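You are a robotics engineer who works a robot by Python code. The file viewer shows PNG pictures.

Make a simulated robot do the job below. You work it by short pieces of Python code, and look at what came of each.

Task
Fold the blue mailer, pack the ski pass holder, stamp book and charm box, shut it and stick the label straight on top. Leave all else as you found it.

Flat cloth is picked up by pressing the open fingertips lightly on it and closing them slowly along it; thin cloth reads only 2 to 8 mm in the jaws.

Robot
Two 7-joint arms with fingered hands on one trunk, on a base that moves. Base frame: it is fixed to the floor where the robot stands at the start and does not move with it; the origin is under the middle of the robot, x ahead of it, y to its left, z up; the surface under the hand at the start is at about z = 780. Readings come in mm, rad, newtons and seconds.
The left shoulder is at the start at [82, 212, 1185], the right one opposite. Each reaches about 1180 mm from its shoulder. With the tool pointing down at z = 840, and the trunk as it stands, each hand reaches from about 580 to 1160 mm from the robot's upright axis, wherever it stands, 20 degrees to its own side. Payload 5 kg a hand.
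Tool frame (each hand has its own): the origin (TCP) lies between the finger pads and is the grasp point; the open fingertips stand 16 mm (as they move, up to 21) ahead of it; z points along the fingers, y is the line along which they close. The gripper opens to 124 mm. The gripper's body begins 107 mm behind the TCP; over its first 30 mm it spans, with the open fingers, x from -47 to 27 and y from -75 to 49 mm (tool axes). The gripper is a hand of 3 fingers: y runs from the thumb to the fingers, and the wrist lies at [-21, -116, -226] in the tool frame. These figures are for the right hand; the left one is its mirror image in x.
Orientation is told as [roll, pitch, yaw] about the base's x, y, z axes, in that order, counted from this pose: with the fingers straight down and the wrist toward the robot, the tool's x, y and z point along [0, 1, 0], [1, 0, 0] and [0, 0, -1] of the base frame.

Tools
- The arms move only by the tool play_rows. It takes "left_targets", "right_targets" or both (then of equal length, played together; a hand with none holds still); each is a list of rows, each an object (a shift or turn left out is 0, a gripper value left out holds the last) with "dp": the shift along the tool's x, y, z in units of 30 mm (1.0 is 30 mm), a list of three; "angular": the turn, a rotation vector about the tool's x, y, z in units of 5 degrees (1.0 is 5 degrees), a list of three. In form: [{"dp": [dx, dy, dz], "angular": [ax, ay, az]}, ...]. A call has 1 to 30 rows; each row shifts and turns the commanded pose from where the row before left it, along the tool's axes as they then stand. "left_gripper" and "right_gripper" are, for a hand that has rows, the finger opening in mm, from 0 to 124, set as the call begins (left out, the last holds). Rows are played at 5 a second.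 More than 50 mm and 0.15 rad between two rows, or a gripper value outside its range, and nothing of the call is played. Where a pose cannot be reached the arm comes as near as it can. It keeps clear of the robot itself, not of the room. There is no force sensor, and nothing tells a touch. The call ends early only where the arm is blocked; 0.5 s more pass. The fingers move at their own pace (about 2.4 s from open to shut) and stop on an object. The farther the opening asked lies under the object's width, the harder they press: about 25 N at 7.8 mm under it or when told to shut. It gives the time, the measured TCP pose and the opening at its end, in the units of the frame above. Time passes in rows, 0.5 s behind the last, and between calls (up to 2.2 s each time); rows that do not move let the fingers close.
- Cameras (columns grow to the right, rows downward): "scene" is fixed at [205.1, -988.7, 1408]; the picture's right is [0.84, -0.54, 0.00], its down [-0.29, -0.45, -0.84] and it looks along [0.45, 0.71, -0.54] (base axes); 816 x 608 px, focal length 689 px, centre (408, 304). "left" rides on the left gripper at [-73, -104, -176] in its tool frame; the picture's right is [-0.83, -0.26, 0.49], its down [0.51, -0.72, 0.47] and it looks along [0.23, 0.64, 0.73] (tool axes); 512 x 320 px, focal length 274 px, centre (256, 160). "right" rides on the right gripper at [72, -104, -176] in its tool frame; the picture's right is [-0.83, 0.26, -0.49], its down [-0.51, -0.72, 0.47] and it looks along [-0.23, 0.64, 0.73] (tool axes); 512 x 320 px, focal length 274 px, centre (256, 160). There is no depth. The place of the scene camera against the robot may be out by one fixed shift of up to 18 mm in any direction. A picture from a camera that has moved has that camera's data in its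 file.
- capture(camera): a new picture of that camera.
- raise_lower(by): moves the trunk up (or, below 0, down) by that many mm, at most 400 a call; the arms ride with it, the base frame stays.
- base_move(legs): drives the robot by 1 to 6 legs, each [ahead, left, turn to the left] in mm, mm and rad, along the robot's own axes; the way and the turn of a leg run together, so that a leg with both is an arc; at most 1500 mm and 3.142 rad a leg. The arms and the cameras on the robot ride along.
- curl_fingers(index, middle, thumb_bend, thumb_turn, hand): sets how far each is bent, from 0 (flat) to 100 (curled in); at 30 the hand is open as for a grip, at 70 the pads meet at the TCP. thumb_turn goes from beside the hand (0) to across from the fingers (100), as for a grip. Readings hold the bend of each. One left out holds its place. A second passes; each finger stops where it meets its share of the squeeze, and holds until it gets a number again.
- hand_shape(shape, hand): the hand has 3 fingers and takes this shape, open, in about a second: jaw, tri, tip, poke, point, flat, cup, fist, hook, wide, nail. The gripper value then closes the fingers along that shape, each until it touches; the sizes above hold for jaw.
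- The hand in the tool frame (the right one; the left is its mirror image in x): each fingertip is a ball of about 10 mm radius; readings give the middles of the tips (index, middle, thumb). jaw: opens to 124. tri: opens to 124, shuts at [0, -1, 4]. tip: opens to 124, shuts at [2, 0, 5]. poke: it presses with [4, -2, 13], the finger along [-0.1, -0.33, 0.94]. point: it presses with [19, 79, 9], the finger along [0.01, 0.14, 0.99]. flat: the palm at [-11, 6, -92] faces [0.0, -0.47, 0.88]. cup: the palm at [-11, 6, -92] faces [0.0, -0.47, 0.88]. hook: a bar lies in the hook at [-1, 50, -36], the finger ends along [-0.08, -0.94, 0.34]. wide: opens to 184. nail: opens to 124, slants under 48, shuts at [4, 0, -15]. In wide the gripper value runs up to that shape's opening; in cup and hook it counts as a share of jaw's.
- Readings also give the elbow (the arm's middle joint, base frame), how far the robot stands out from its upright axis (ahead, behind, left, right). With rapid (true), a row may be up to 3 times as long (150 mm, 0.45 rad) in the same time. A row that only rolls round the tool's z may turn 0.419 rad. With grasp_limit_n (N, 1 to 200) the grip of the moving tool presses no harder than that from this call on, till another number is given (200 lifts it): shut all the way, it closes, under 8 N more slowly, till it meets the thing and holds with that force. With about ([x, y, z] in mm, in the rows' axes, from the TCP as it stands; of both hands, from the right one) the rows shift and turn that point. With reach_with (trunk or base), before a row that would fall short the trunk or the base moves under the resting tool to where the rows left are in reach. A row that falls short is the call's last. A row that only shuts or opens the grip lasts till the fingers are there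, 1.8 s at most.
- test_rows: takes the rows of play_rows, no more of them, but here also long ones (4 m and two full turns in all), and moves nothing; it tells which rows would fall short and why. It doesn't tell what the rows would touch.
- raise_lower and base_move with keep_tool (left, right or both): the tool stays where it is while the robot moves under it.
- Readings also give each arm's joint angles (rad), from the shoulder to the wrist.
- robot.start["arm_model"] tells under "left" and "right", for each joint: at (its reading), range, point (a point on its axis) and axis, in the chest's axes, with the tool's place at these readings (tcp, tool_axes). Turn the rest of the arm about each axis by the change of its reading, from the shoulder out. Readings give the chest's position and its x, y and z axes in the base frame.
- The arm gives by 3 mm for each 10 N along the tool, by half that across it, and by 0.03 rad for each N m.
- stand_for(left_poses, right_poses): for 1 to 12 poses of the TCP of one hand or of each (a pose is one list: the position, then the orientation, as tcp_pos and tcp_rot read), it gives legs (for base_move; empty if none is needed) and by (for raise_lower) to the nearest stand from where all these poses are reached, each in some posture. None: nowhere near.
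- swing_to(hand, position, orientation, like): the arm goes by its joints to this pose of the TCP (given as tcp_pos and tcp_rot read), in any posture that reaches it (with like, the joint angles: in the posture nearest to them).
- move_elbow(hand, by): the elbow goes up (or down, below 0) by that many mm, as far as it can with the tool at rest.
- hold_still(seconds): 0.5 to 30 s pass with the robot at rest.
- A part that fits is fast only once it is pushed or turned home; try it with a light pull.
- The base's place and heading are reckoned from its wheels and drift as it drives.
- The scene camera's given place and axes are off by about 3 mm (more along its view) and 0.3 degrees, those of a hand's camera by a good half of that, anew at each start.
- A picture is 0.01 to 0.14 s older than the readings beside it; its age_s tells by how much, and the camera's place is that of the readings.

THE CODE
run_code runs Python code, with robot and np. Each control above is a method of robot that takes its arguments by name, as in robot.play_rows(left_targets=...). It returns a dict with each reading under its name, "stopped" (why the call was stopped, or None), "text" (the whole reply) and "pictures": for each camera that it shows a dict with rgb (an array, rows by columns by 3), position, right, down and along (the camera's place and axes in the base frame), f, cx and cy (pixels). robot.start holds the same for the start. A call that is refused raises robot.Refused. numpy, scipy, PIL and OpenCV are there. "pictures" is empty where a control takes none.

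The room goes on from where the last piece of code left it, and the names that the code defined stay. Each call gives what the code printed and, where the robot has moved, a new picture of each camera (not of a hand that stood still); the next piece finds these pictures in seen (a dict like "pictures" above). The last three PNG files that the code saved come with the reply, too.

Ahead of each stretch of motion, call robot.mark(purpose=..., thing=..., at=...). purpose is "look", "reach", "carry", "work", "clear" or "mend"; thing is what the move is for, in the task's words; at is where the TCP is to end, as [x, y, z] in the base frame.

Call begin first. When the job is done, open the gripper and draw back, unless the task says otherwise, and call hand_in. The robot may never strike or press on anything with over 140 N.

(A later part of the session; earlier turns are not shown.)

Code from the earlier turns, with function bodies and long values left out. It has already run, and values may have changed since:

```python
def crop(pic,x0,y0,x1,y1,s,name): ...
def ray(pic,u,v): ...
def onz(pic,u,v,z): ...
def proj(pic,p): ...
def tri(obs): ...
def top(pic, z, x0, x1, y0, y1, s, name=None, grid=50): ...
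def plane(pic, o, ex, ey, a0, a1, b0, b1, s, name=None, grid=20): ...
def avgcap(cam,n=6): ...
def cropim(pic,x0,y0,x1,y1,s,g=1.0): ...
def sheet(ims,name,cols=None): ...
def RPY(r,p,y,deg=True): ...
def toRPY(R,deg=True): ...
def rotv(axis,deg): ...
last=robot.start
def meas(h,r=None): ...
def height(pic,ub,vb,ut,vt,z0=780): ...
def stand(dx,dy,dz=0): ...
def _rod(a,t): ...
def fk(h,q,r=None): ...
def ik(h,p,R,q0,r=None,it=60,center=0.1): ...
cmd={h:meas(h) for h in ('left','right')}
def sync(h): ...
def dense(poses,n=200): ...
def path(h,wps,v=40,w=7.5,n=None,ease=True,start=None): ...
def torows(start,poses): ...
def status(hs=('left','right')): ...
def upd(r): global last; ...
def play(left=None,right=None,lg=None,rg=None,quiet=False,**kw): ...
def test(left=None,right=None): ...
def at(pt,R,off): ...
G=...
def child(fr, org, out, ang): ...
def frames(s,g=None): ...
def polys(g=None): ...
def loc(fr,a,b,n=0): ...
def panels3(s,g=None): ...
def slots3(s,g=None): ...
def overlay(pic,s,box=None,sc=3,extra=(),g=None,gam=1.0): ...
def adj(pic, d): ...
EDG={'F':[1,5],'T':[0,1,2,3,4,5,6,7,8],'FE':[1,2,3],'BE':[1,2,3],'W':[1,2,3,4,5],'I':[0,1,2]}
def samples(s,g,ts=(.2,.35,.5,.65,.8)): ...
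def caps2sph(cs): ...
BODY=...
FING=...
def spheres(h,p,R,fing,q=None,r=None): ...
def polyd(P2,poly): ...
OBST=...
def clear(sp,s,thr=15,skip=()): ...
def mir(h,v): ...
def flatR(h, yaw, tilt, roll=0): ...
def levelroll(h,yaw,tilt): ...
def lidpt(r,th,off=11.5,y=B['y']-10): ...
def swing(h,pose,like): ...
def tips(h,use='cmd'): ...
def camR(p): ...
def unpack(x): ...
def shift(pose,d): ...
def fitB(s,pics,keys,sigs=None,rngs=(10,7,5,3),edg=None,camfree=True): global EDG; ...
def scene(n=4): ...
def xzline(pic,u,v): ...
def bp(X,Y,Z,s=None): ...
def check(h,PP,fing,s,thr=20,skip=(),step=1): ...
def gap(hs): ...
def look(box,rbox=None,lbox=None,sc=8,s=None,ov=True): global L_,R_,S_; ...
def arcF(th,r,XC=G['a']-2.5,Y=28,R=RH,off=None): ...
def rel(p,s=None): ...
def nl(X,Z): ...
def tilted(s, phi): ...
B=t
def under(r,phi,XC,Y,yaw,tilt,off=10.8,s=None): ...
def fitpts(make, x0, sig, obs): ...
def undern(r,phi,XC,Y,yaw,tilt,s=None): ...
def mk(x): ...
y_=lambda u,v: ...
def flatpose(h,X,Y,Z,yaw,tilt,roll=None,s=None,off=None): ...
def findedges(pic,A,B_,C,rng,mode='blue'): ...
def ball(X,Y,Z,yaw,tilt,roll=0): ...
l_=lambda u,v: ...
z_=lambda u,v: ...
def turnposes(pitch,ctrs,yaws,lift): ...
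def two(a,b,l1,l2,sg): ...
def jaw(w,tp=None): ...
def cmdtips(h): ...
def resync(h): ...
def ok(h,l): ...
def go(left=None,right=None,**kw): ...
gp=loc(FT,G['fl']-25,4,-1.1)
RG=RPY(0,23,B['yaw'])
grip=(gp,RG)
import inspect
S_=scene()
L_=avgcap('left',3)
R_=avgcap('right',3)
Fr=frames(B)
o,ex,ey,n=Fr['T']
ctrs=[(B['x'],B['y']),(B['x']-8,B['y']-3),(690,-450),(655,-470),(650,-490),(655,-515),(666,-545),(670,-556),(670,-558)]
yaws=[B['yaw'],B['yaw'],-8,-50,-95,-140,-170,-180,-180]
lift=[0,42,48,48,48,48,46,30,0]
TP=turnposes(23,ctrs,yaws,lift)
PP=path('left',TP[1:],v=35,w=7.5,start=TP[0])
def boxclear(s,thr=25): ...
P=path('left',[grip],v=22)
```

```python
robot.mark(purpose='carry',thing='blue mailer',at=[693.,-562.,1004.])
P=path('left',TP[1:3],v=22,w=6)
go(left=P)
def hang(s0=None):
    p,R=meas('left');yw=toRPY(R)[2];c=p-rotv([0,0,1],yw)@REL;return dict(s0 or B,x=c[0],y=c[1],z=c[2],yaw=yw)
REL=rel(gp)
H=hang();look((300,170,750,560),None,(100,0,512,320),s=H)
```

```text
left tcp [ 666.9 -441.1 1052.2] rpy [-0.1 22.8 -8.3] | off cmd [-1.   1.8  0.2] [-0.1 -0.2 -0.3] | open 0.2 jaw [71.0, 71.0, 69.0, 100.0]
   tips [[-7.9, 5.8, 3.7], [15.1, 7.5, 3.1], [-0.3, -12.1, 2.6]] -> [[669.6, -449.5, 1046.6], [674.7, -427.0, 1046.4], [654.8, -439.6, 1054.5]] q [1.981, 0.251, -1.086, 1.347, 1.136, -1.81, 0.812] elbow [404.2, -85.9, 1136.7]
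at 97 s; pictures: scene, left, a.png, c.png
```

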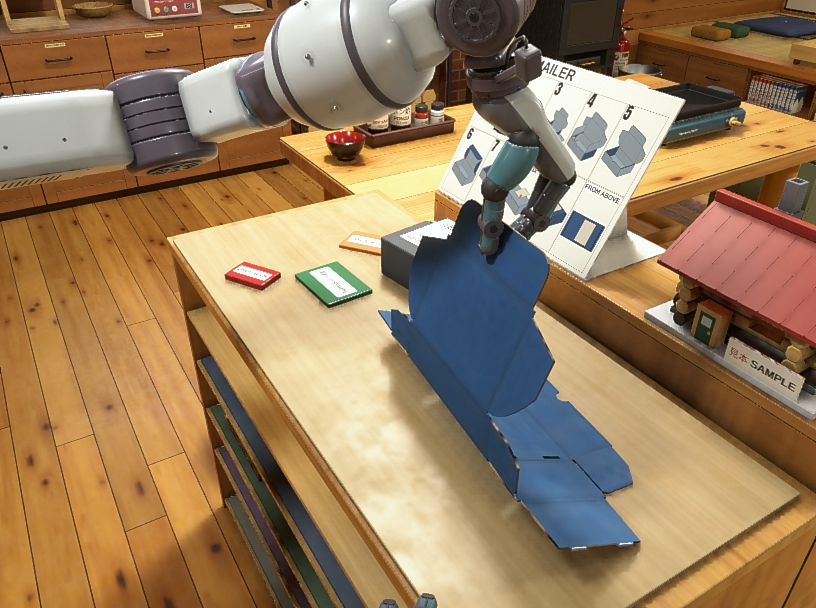

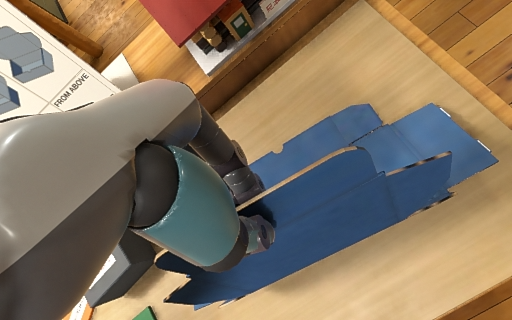

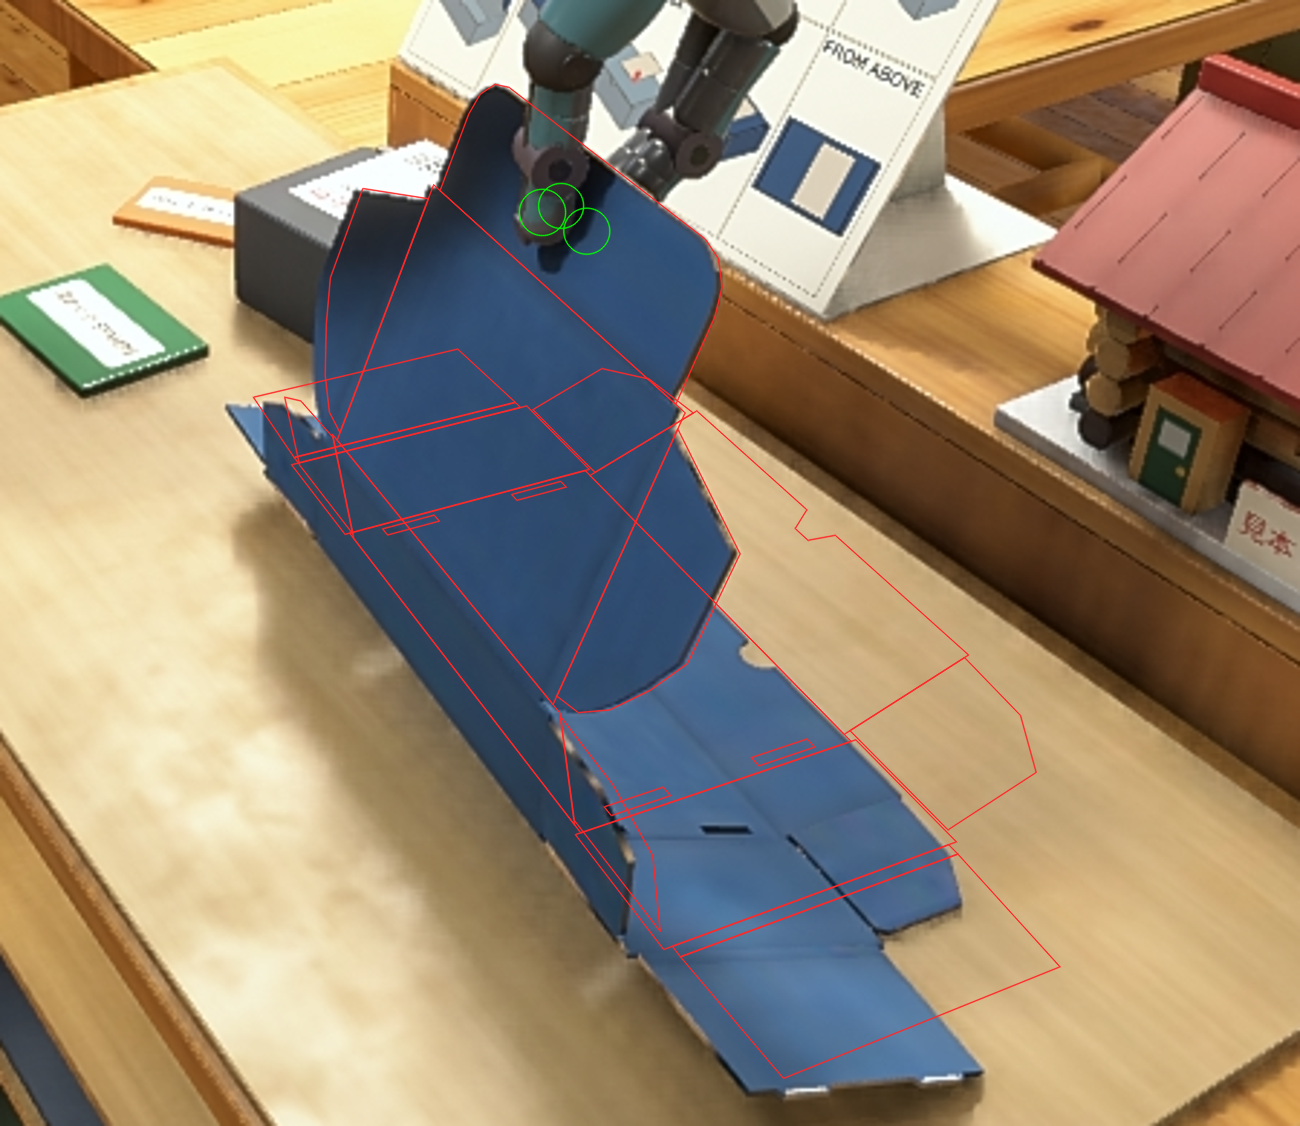

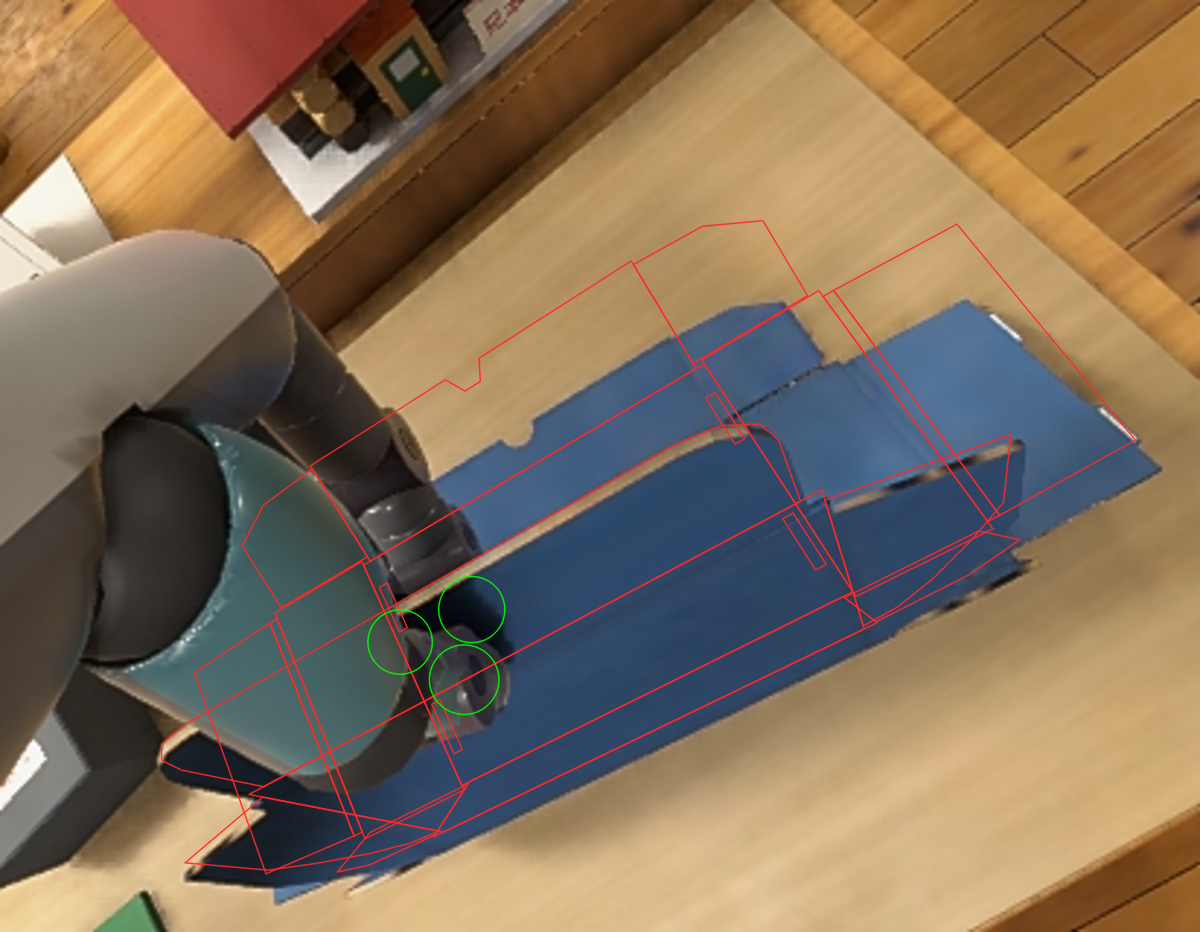

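```python
def fromflap(p,R,T,L,Bk,base=None,dY=0,dr=0,dn=0,rx=0,dyaw=0,dp=0):
    # state from the flap's pose: flap direction is pitch dp off the grip
    yw=toRPY(R)[2]+dyaw
    ang=B['B']+B['L']+B['T']+dp   # flap angle in the world (from -X)
    ry=ang-(T+L+Bk)
    s=dict(base or B,x=0,y=0,z=0,yaw=yw,rx=rx,ry=ry,B=Bk,L=L,T=T)
    o,ex,ey,n=frames(s)['T'];g=o+ex*(31.4+dr)+ey*(4+dY)+n*(-1.1+dn)
    s['x'],s['y'],s['z']=p-g
    return s
H=fromflap(*meas('left'),0,24,66)
print({k:round(float(v),1) for k,v in H.items()})
H,_=fitB(H,[S_,L_],['x','y','z','yaw','rx','ry','F','B','L','T'],rngs=(14,10,7,5,3))
overlay(S_,H,(300,170,750,560),2.8).save('a.png')
for k,v in panels3(H).items():print(k,v[:,2].min().round(1),end='; ')
```

```text
{'x': 678.2, 'y': -446.8, 'z': 813.9, 'yaw': -8.3, 'F': 20.6, 'B': 66.0, 'L': 24.0, 'T': 0.0, 'FE+': 0.0, 'FE-': 0.0, 'BE+': 0.0, 'BE-': 0.0, 'W+': 0.0, 'W-': 0.0, 'O+': 0.0, 'O-': 0.0, 'R+': 0.0, 'R-': 0.0, 'I+': 0.0, 'I-': 0.0, 'rx': 0.0, 'ry': 20.0}
fit [81, 105] rms 0.37 {'x': 670.8, 'y': -444.5, 'z': 810.8, 'yaw': -8.1, 'rx': -0.2, 'ry': 22.7, 'F': 21.9, 'B': 63.8, 'L': 25.6, 'T': -0.9}
base 785.0; F 784.1; B 835.7; L 900.1; T 1020.0; FE+ 784.0; BE+ 838.5; W+ 903.8; O+ 783.8; R+ 785.3; I+ 785.3; FE- 784.9; BE- 839.5; W- 904.6; O- 784.9; R- 786.6; I- 786.6;
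at 97 s; pictures: a.png
```

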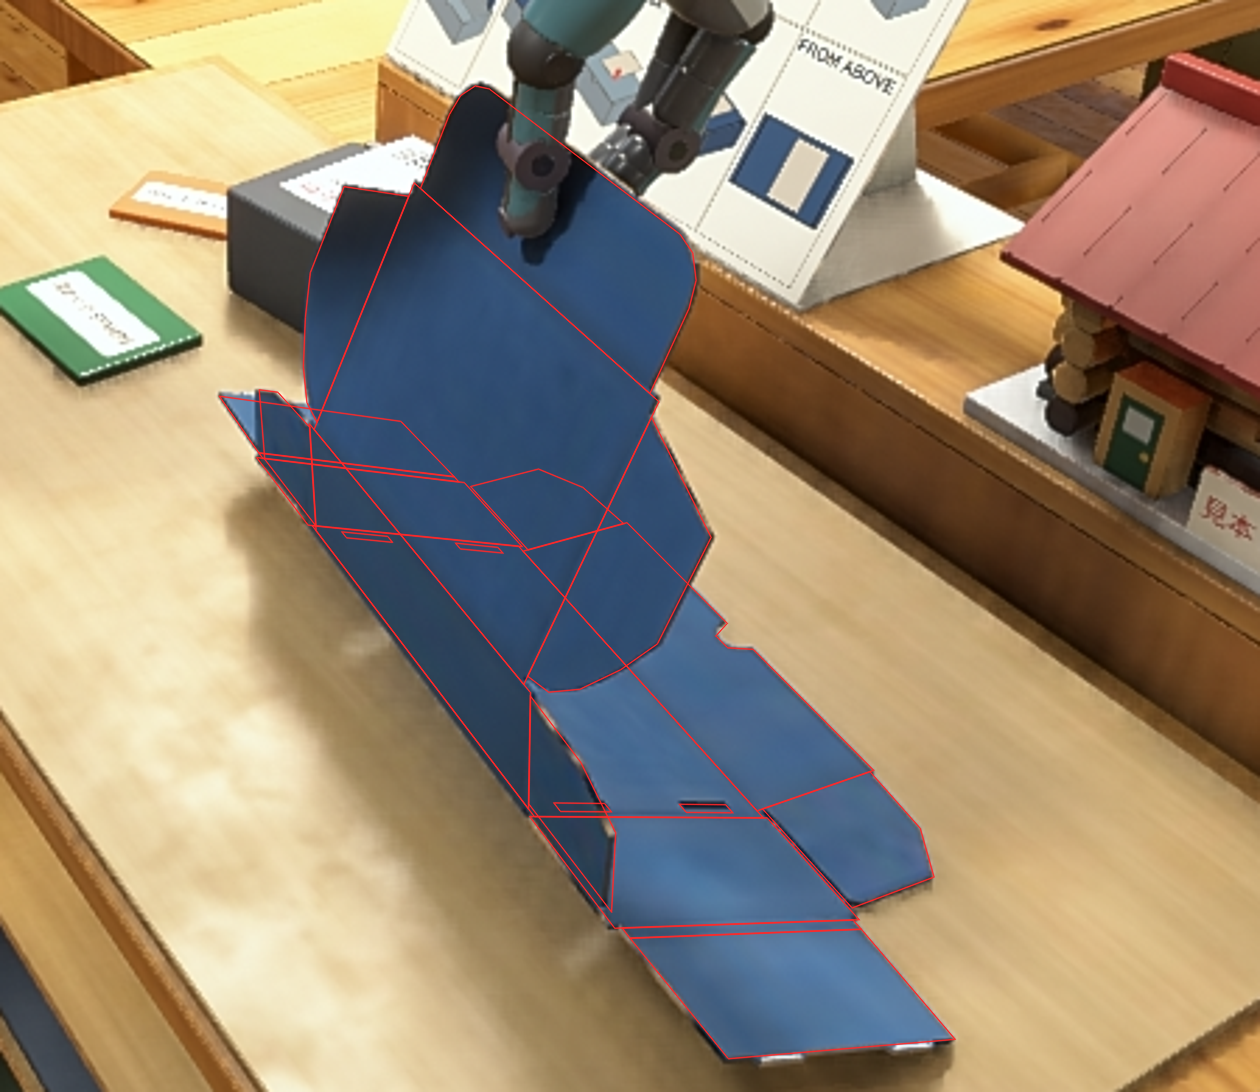

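```python
lift=[0,42,48,44,42,40,34,20,0]
TP=turnposes(23,ctrs,yaws,lift)
P=path('left',TP[3:8],v=30,w=7.5)
print(len(P))
q=check('left',P,jaw(0),None,thr=40,step=4);print(q)
go(left=P)
H=fromflap(*meas('left'),-.5,29,73);look((300,170,816,608),(0,0,512,320),(0,0,512,320),s=H)
```

```text
24
[ 2.1 -0.1 -1.2  0.8  1.5 -1.9 -2.2]
left tcp [ 692.2 -557.6 1024.7] rpy [   0.1   23.1 -179.7] | off cmd [-0.7  2.4  0.7] [-0.1 -0.1  0.2] | open 0.0 jaw [70.0, 71.0, 69.0, 100.0]
   tips [[-8.3, 6.0, 4.5], [15.1, 7.5, 3.1], [-0.7, -11.9, 2.5]] -> [[688.4, -549.3, 1018.2], [686.6, -572.7, 1018.9], [704.1, -556.9, 1027.1]] q [2.215, -0.105, -1.532, 0.773, 1.817, -1.812, -2.22] elbow [402.7, -261.9, 1234.0]
at 103 s; pictures: scene, left, a.png, b.png, c.png
```

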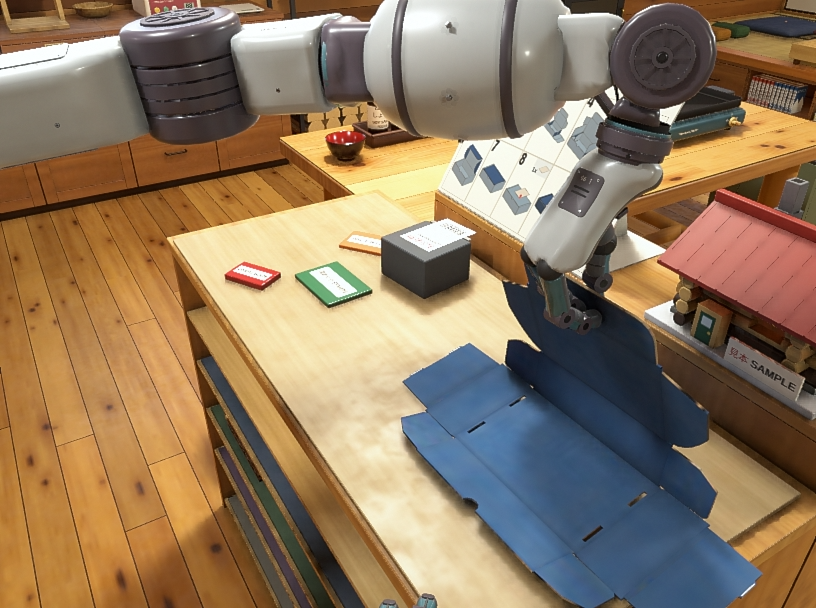

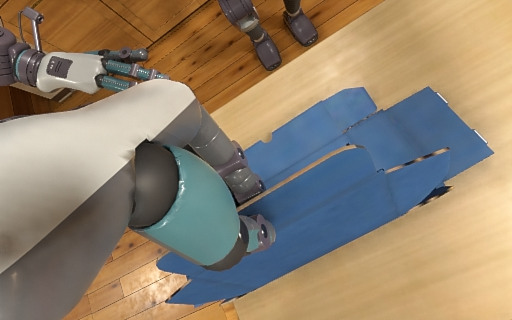

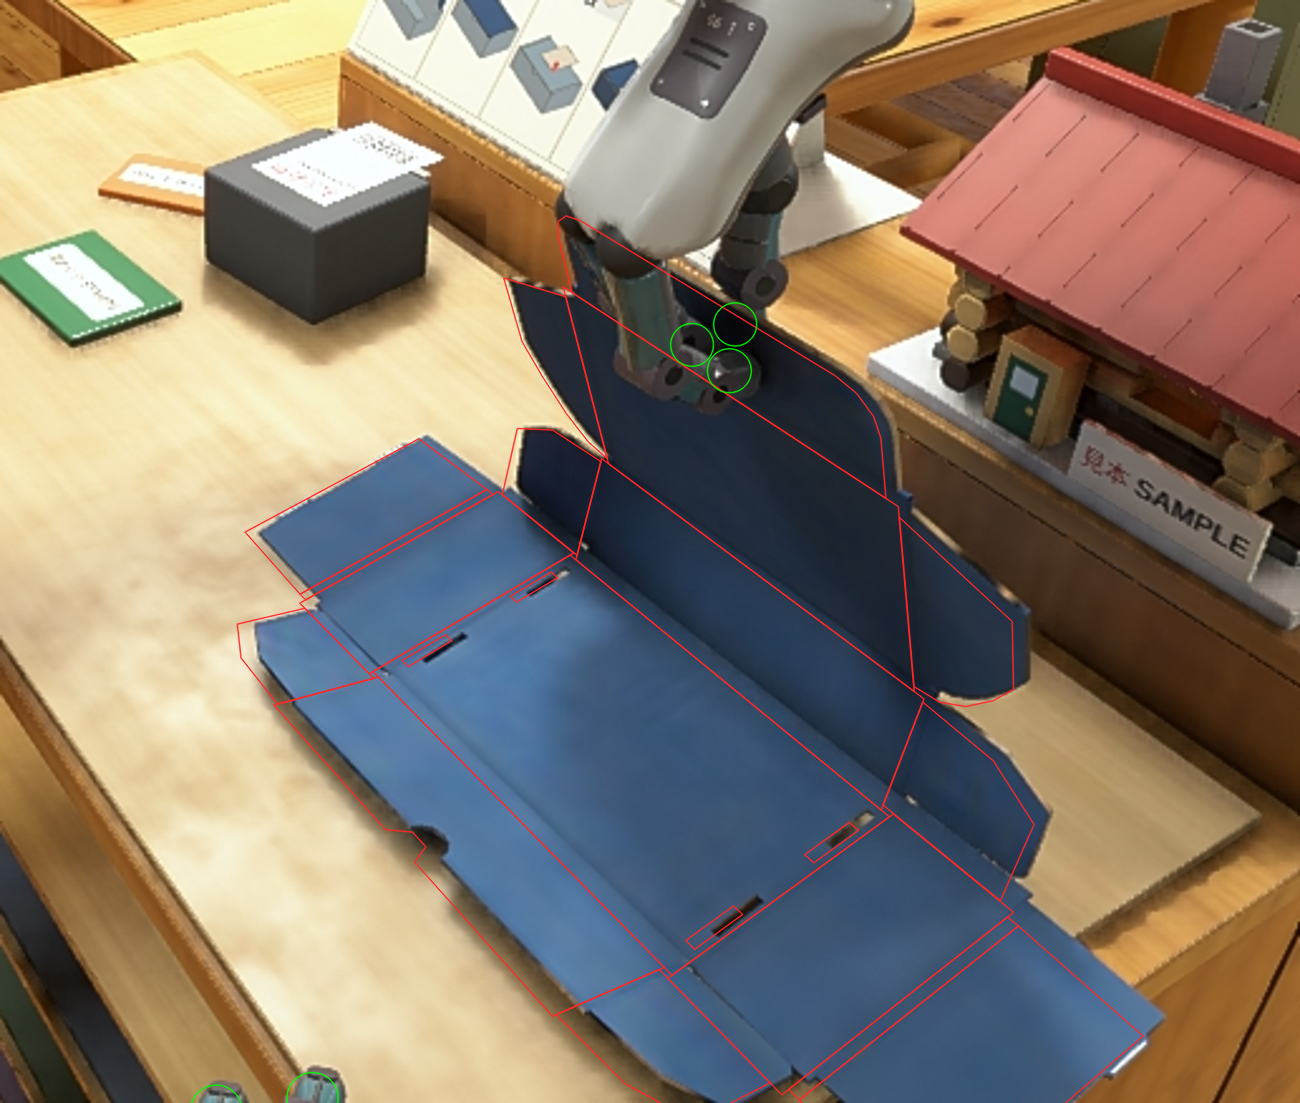

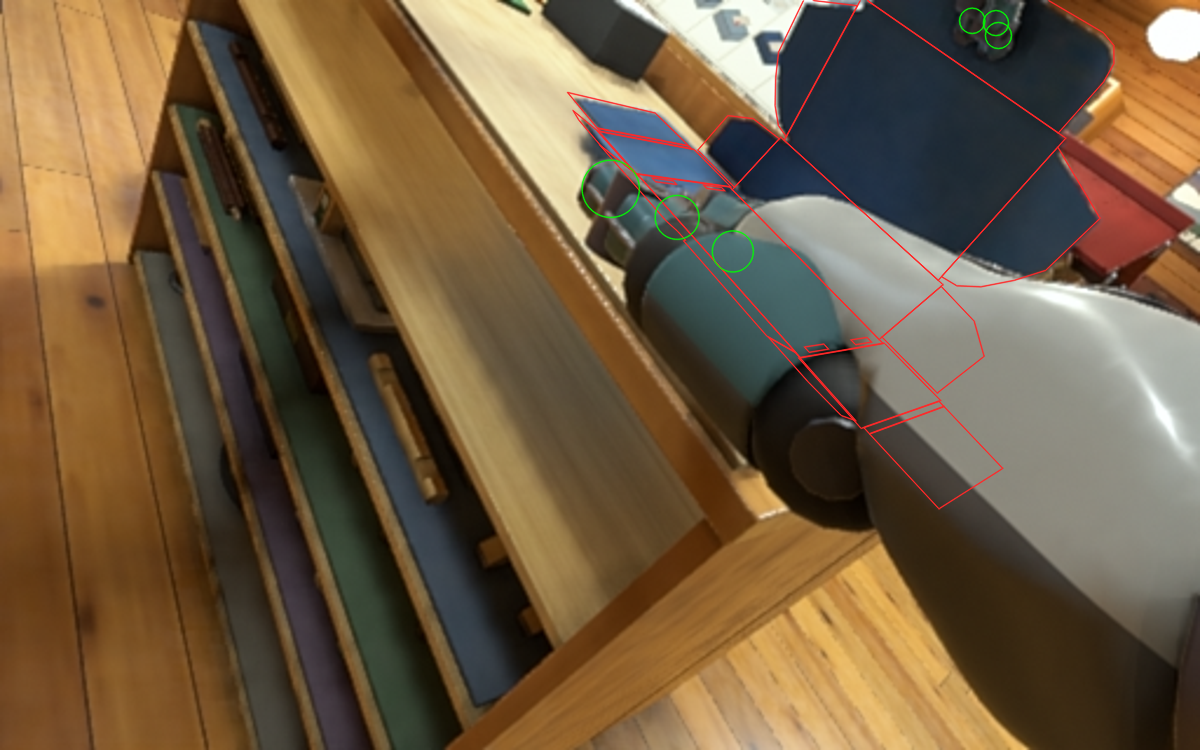

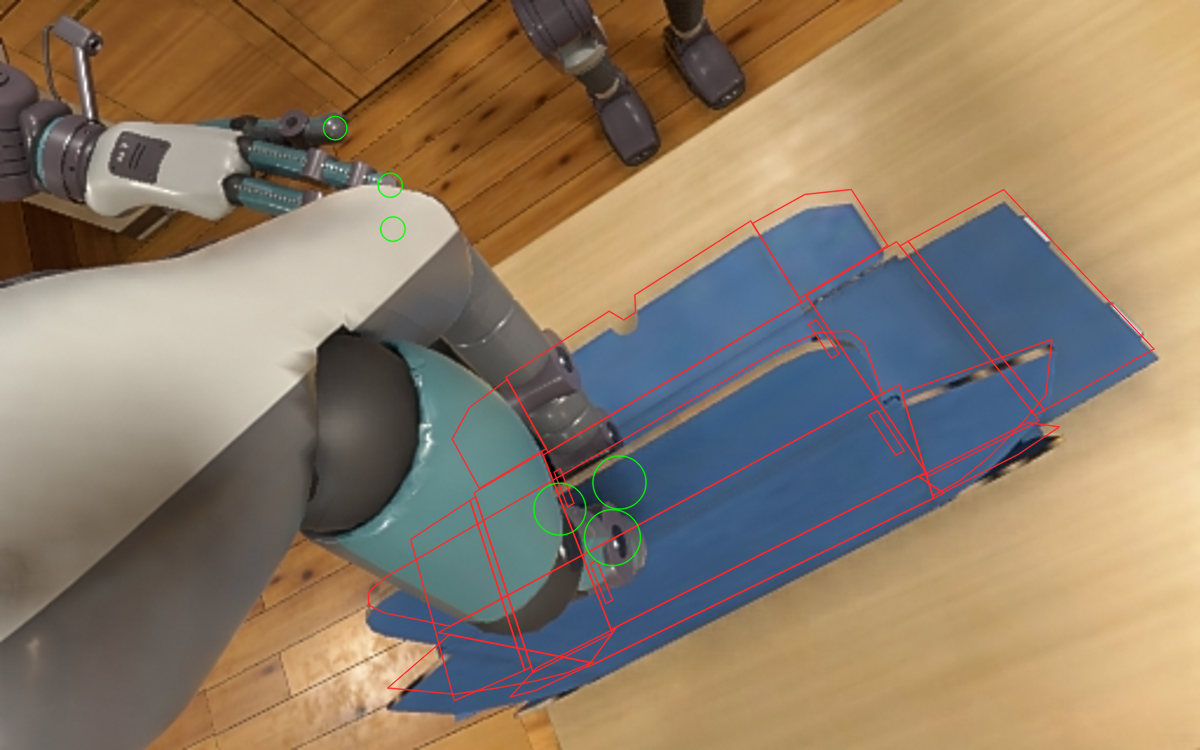

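```python
H=fromflap(*meas('left'),-.5,27,70);H['x']+=4
H,_=fitB(H,[S_,L_,R_],['x','y','z','yaw','rx','ry','F','B','L','T'],rngs=(12,9,7,5,3))
overlay(S_,H,(350,200,816,608),2.8).save('a.png')
for k,v in panels3(H).items():print(k,v[:,2].min().round(1),end='; ')
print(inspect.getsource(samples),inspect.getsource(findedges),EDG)
print(BODY);print(FING)
```

```text
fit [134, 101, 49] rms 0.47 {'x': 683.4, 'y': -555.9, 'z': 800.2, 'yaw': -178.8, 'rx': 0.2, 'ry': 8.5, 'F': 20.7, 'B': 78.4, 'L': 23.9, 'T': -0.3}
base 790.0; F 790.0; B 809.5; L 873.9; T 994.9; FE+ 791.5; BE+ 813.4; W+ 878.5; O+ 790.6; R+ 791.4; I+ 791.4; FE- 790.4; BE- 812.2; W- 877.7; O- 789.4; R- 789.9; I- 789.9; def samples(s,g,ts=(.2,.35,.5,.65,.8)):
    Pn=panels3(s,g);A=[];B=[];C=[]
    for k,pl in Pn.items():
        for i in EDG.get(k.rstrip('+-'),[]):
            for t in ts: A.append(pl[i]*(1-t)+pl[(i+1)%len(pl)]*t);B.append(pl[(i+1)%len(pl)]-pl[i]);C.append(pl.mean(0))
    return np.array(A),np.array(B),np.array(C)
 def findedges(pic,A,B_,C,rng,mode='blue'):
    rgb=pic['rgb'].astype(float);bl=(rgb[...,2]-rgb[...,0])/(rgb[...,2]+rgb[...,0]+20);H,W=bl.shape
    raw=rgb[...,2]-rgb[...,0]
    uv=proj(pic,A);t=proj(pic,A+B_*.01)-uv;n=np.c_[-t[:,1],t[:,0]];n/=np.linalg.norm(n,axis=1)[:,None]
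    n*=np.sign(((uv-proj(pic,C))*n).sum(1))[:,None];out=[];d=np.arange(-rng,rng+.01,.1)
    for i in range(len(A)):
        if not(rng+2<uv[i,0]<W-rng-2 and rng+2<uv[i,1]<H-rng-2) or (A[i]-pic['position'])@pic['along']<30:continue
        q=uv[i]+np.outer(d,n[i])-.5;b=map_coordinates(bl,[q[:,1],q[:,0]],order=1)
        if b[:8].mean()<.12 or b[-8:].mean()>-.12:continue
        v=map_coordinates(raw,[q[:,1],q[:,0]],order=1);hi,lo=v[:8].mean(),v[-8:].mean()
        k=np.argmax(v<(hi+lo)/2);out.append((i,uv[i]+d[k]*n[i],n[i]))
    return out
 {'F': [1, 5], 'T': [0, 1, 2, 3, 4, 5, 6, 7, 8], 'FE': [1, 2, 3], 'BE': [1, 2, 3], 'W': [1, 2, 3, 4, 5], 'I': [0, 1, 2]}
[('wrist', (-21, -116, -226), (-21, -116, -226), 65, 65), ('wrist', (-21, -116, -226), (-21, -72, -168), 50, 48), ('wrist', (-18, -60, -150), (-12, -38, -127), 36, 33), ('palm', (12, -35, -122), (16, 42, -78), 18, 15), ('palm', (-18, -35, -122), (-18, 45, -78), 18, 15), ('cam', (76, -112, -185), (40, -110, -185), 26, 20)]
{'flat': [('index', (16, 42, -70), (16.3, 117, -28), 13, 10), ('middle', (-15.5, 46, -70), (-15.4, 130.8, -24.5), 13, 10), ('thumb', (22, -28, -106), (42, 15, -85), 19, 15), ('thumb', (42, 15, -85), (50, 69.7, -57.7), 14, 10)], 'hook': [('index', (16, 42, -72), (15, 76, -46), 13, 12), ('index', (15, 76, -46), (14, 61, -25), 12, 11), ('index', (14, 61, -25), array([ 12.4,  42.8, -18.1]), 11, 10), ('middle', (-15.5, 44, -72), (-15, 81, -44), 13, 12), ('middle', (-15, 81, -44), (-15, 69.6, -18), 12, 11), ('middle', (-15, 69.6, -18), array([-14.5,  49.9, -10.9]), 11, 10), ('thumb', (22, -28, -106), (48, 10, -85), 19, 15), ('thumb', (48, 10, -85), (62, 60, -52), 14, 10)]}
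at 103 s; pictures: a.png
```

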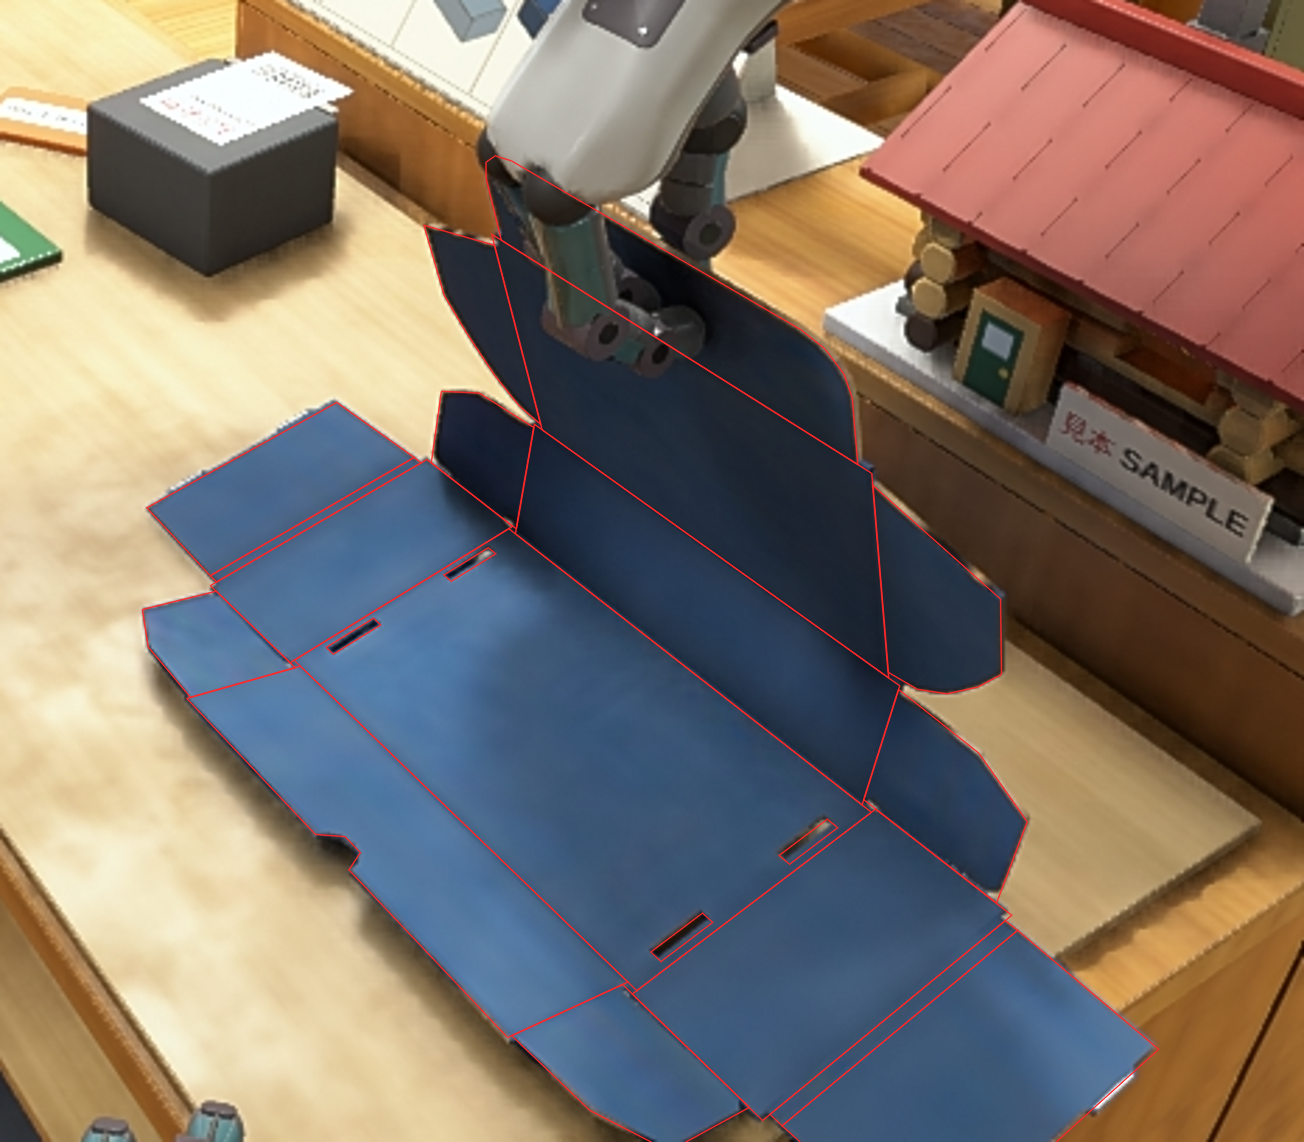

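```python
B2=dict(B,x=669,y=-557,z=789.3,yaw=-179,B=78,L=26,rx=0,ry=0)
o,ex,ey,n=frames(B2)['T'];g2=o+ex*31.4+ey*4-n*1.1;print(g2, cmd['left'][0])
oh,exh,eyh,nh=frames(H)['T'];d=meas('left')[0]-oh;print('tcp in flap',d@exh,d@eyh,d@nh)
def holdpose(s,X,Y,Z,roll=12,pitch=-1.5,yaw=-90): return (bp(X,Y,Z,s),RPY(roll,pitch,yaw))
for X,Y,roll in ((-18,-40,12),(-15,-50,10),(-18,-50,8),(-20,-40,15)):
    hp=holdpose(B2,X,Y,15,roll)
    q,e=ik('left',*hp,last['left_joint angles'])
    print(X,Y,roll,q.round(2),round(e,1),clear(spheres('left',*hp,jaw(60),q),dict(B2,F=135),22,skip=('mat','table','base','O-')))
```

```text
[ 710.3 -560.3 1008.7] [ 692.9 -560.  1024. ]
tcp in flap 32.27719525121001 2.8278452832378163 2.4812627279306767
-18 -40 12 [ 1.6  0.3 -1.2  1.3  1.4 -1.1 -0.8] 0.0 {('index', 'F'): 6.3, ('thumb', 'F'): 16.1, ('wrist', 'L'): -1.3, ('wrist', 'T'): 1.2, ('thumb', 'FE-'): 20.8, ('wrist', 'W-'): -2.1}
-15 -50 10 [ 1.6  0.3 -1.2  1.3  1.4 -1.1 -0.8] 0.0 {('index', 'F'): 5.8, ('thumb', 'F'): 14.7, ('wrist', 'L'): 0.9, ('wrist', 'T'): 4.4, ('thumb', 'FE-'): 17.6, ('wrist', 'W-'): -3.6}
-18 -50 8 [ 1.7  0.3 -1.1  1.3  1.4 -1.1 -0.8] 0.0 {('index', 'F'): 9.8, ('thumb', 'F'): 19.0, ('wrist', 'L'): -6.2, ('palm', 'L'): 21.7, ('wrist', 'T'): -2.0, ('thumb', 'FE-'): 21.7, ('wrist', 'W-'): -12.2}
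-20 -40 15 [ 1.6  0.3 -1.2  1.4  1.3 -1.  -0.8] 0.0 {('index', 'F'): 6.1, ('thumb', 'F'): 15.1, ('wrist', 'L'): 5.2, ('wrist', 'T'): 7.4, ('thumb', 'FE-'): 19.8, ('wrist', 'W-'): 4.6}
at 103 s; pictures: none, as the robot has not moved
```

```python
sd=(np.array([o+ex*32.3+ey*2.8+n*2.5])[0]+[0,0,-1.5],RPY(0,17,-179));print(sd[0])
for X,Y,roll in ((-18,-80,13),(-16,-85,12),(-18,-70,14)):
    hp=holdpose(B2,X,Y,15,roll)
    q,e=ik('left',*hp,last['left_joint angles'])
    print(X,Y,roll,q.round(2),round(e,1),clear(spheres('left',*hp,jaw(58),q),dict(B2,F=135),22,skip=('mat','table','base','O-')))
hp=holdpose(B2,-17,-80,15,12)
wps=[(sd[0]+ex*48,RPY(0,15,-175)),(sd[0]+ex*52+[-45,25,0],RPY(3,12,-155)),(bp(50,-70,200,B2),RPY(10,3,-115)),(bp(8,-80,90,B2),RPY(12,-1.5,-92)),shift(hp,[0,0,22])]
PL=path('left',wps,v=38,w=7.5,start=sd);print(len(PL))
check('left',PL,jaw(58),B2,thr=18,skip=('mat','table'))
```

```text
[ 706.6 -559.1 1007.2]
-18 -80 13 [ 1.6  0.4 -1.1  1.4  1.4 -1.1 -0.8] 0.0 {('index', 'F'): 5.6, ('thumb', 'FE-'): 18.5, ('wrist', 'W-'): 6.8}
-16 -85 12 [ 1.6  0.4 -1.1  1.4  1.4 -1.1 -0.8] 0.0 {('index', 'F'): 4.5, ('thumb', 'FE-'): 17.6, ('wrist', 'W-'): 7.0}
-18 -70 14 [ 1.6  0.3 -1.1  1.4  1.4 -1.  -0.8] 0.0 {('index', 'F'): 4.9, ('thumb', 'F'): 17.0, ('wrist', 'L'): 20.5, ('thumb', 'FE-'): 17.2, ('wrist', 'W-'): 7.8}
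16
15 [ 684.6 -476.7  826.3] 0.0 {('wrist', 'W-'): 13.8}
at 103 s; pictures: none, as the robot has not moved
```

```python
sd=(np.array([697.,-559.5,1005.5]),RPY(0,20,-179.6))
go(left=path('left',[sd],v=9),quiet=True)
robot.mark(purpose='clear',thing='blue mailer (lid flap)',at=[680.,-560.,1052.])
go(left=[sd]*3,lg=58)
S_=scene();L_=avgcap('left',3);R_=avgcap('right',3)
B,_=fitB(dict(B2,x=676,L=27),[S_,L_,R_],['x','y','yaw','F','B','L','T'],rngs=(12,9,7,5,3))
overlay(S_,B,(350,200,816,608),2.8).save('a.png')
```

```text
left tcp [ 696.3 -557.5 1006.8] rpy [  -0.1   19.9 -179.7] | off cmd [-0.7  2.   1.3] [ 0.1  0.1 -0.1] | open 56.5 jaw [52.0, 51.0, 53.0, 100.0]
   tips [[-8.1, 38.4, 4.8], [15.2, 38.4, 5.0], [-0.2, -41.2, 3.2]] -> [[661.8, -549.5, 989.2], [662.0, -572.8, 989.0], [736.1, -557.1, 1017.8]] q [2.189, -0.145, -1.529, 0.672, 1.82, -1.848, -2.274] elbow [402.9, -279.1, 1221.7]
fit [139, 88, 59] rms 0.45 {'x': 678.3, 'y': -554.7, 'yaw': -178.9, 'F': 23.1, 'B': 83.5, 'L': 23.7, 'T': 0.7}
at 107 s; pictures: scene, left, a.png
```

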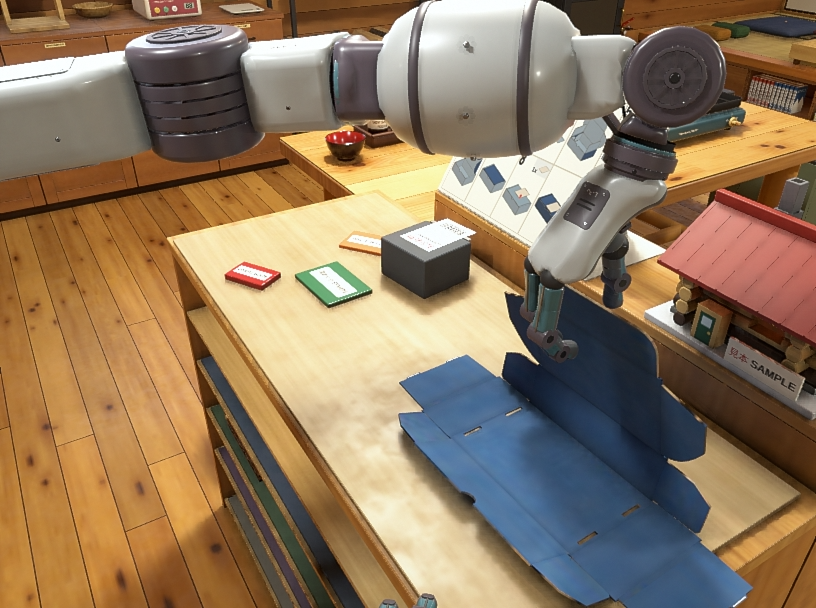

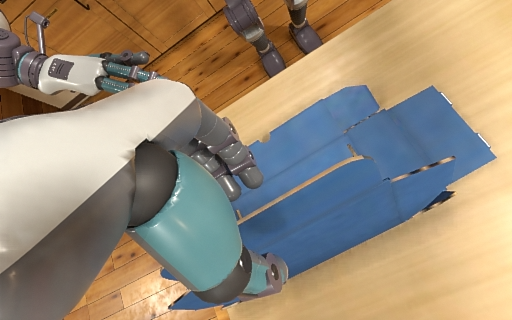

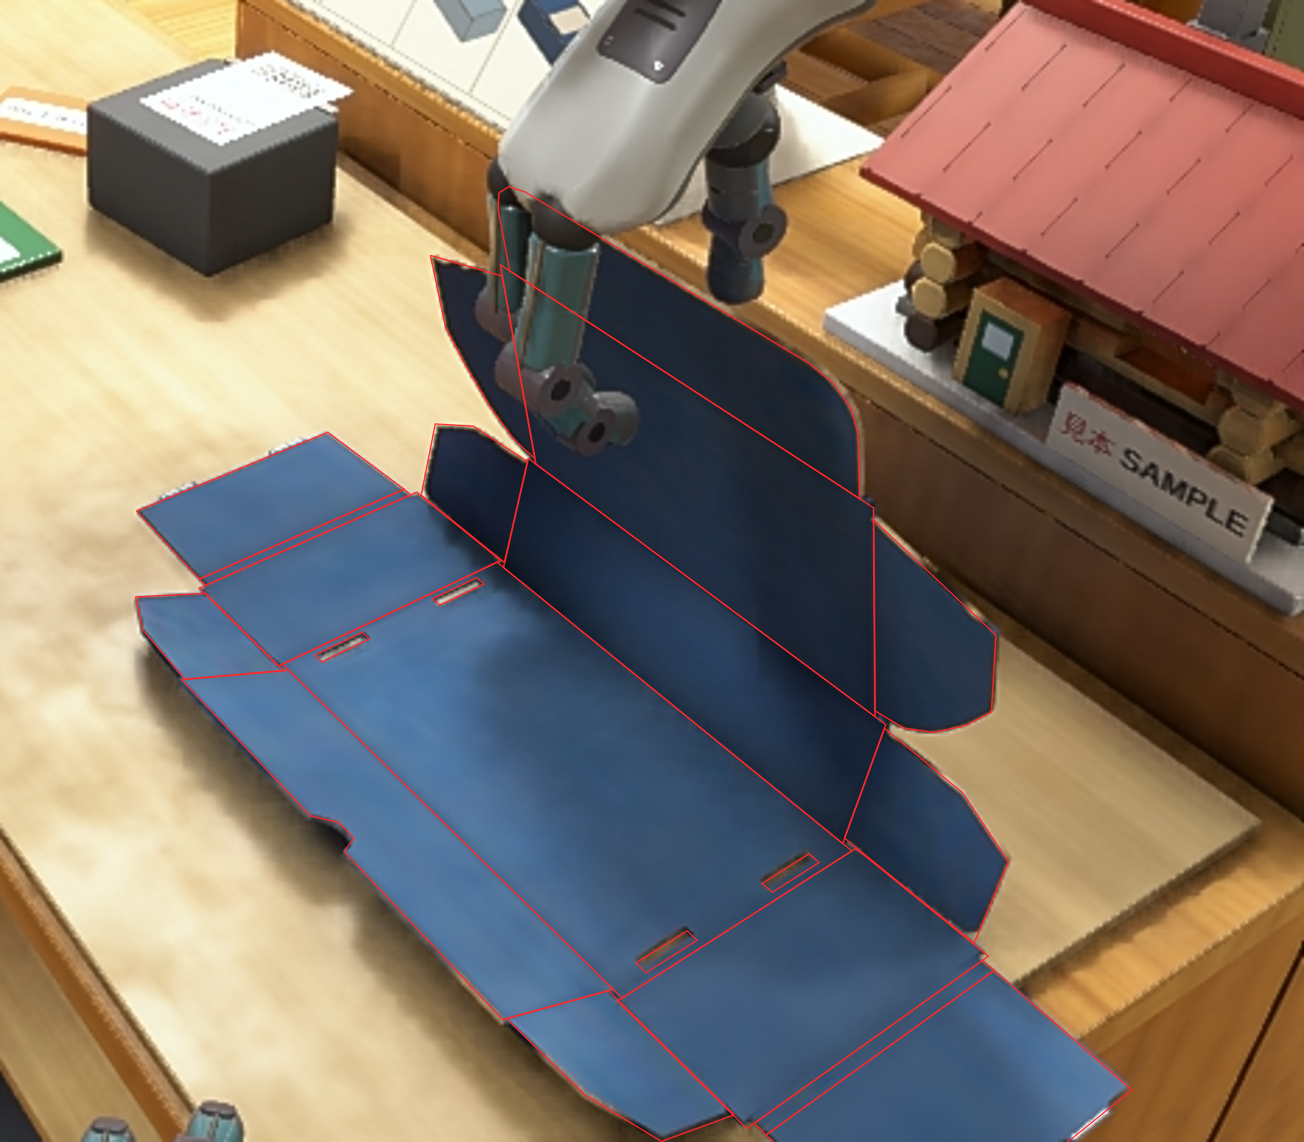

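```python
c0=cmd['left'][0]
hp=holdpose(B,-19,-82,15,13)
wps=[(c0+[-2,2,32],RPY(0,18,-177)),(c0+[-50,25,42],RPY(3,13,-157)),(bp(55,-72,200),RPY(10,3,-115)),(bp(10,-82,90),RPY(13,-1.5,-92)),shift(hp,[0,0,16])]
PL=path('left',wps,v=36,w=7.5);print(len(PL))
check('left',PL,jaw(58),B,thr=16,skip=('mat','table'))
def fwall(phi,r=53,Y=-55,yaw=8,tilt=18,off=11.5):
    c,s=np.cos(np.radians(phi)),np.sin(np.radians(phi))
    return ball(G['a']+r*c+off*s,Y,r*s-off*c,yaw,tilt)
wr=[ball(215,-20,50,22,14),ball(165,-53,15,8,18),ball(146,-55,11,8,18)]
PR=path('right',wr,n=len(PL))
check('right',PR,'flat',B,thr=14)
arc=[fwall(p) for p in range(25,134,6)]
check('right',arc,'flat',None,thr=14,step=3)
print(clear(spheres('left',*hp,jaw(58)),dict(B,F=133),22,skip=('mat','table','base','O-')))
test(left=PL,right=PR+arc)
```

```text
16
2 [ 666.5 -545.4 1045.9] 0.0 {('thumb', 'T'): 13.3}
3 [ 648.  -535.5 1047.5] 0.0 {('thumb', 'T'): 15.3}
14 [ 688.5 -472.4  834.3] 0.0 {('wrist', 'L'): 15.8, ('wrist', 'W-'): 10.2}
15 [ 695.8 -472.4  820.3] 0.0 {('wrist', 'L'): 13.6, ('wrist', 'W-'): 2.4, ('palm', 'W-'): 16.0}
6 [ 338.4 -621.9  791.2] 12.6 {}
7 [ 340.4 -603.5  788.9] 26.8 {}
8 [ 342.8 -585.2  786.3] 37.0 {}
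9 [ 345.5 -567.2  783.4] 42.9 {}
10 [ 350.8 -550.1  778.8] 39.6 {}
11 [ 358.5 -534.2  772.8] 28.2 {}
12 [ 368.5 -520.   766.2] 11.1 {}
13 [ 381.3 -509.1  759.6] 0.0 {('index', 'mat'): 10.4, ('middle', 'mat'): 9.4}
14 [ 397.6 -505.   754.9] 0.0 {('index', 'mat'): 5.0, ('middle', 'mat'): 4.0, ('index', 'table'): 12.8, ('middle', 'table'): 11.8}
15 [ 405.8 -504.6  753.5] 0.0 {('middle', 'F'): 14.0, ('index', 'mat'): 3.6, ('middle', 'mat'): 2.5, ('index', 'table'): 11.4, ('middle', 'table'): 10.3}
0 [ 433.4 -504.   754.4] 0.0 {('index', 'mat'): 4.5, ('middle', 'mat'): 3.5, ('index', 'table'): 12.3, ('middle', 'table'): 11.3}
{('index', 'F'): 7.5, ('wrist', 'L'): 17.7, ('thumb', 'FE-'): 20.2, ('wrist', 'W-'): -4.3, ('palm', 'W-'): 20.7}
left 16 every row is in reach
left fingertips at the last pose, as now bent (base frame): [[689.0, -510.0, 815.0], [712.0, -509.0, 820.0], [696.0, -430.0, 816.0]]
right 35 right hand would fall short: row 4, 5, 6 (row 4: joint 4 at its end (1 is at the shoulder); short by 5.0 mm and 0.017 rad; another posture of the arm reaches the last pose; with reach_with the robot looks for a place from which the rows are in reach)
right fingertips at the last pose, as now bent (base frame): [[622.0, -470.0, 839.0], [640.0, -499.0, 835.0], [564.0, -443.0, 858.0]]
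at 107 s; pictures: scene
```

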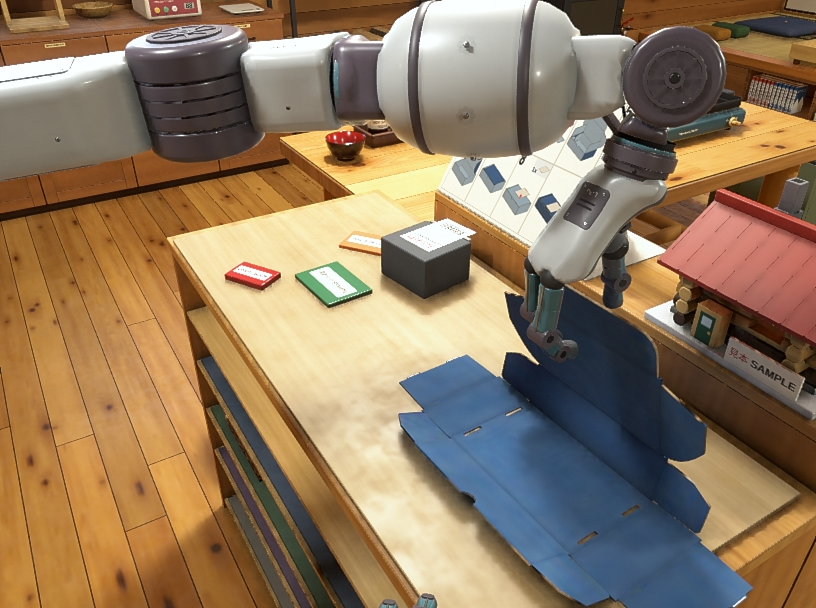

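```python
hp=holdpose(B,-21,-84,15,16)
wps=[(c0+[-2,2,34],RPY(0,18,-177)),(c0+[-50,25,44],RPY(3,13,-157)),(bp(55,-74,200),RPY(12,3,-115)),(bp(10,-84,90),RPY(16,-1.5,-92)),shift(hp,[0,0,16])]
PL=path('left',wps,v=36,w=7.5);print(len(PL))
check('left',PL,jaw(58),B,thr=12,skip=('mat','table'))
YW=22
wr=[ball(185,30,48,40,14),ball(160,-45,16,YW+3,18),ball(146,-55,11,YW,18)]
PR=path('right',wr,n=len(PL))
check('right',PR,'flat',B,thr=10)
arc=[fwall(p,yaw=YW) for p in range(25,134,6)]
print(clear(spheres('left',*hp,jaw(58)),dict(B,F=133),22,skip=('mat','table','base','O-')))
print(gap([spheres('left',*hp,jaw(58)),spheres('right',*arc[-1],'flat')]))
test(left=PL,right=PR+arc)
```

```text
16
15 [ 697.8 -470.4  820.3] 0.0 {('wrist', 'W-'): 7.8}
13 [ 397.9 -553.   758.9] 0.0 {('index', 'mat'): 9.1, ('middle', 'mat'): 8.1}
14 [ 405.4 -540.   755.1] 0.0 {('index', 'mat'): 5.2, ('middle', 'mat'): 4.1}
15 [ 410.1 -534.9  753.5] 0.0 {('index', 'mat'): 3.6, ('middle', 'mat'): 2.5}
{('index', 'F'): 7.0, ('middle', 'B'): 20.6, ('thumb', 'FE-'): 19.2, ('wrist', 'W-'): 1.9}
(16.7, 'index', 'middle')
left 16 every row is in reach
left fingertips at the last pose, as now bent (base frame): [[692.0, -508.0, 814.0], [715.0, -507.0, 821.0], [699.0, -429.0, 816.0]]
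right 35 every row is in reach
right fingertips at the last pose, as now bent (base frame): [[616.0, -475.0, 839.0], [640.0, -499.0, 835.0], [553.0, -463.0, 858.0]]
at 107 s; pictures: scene
```

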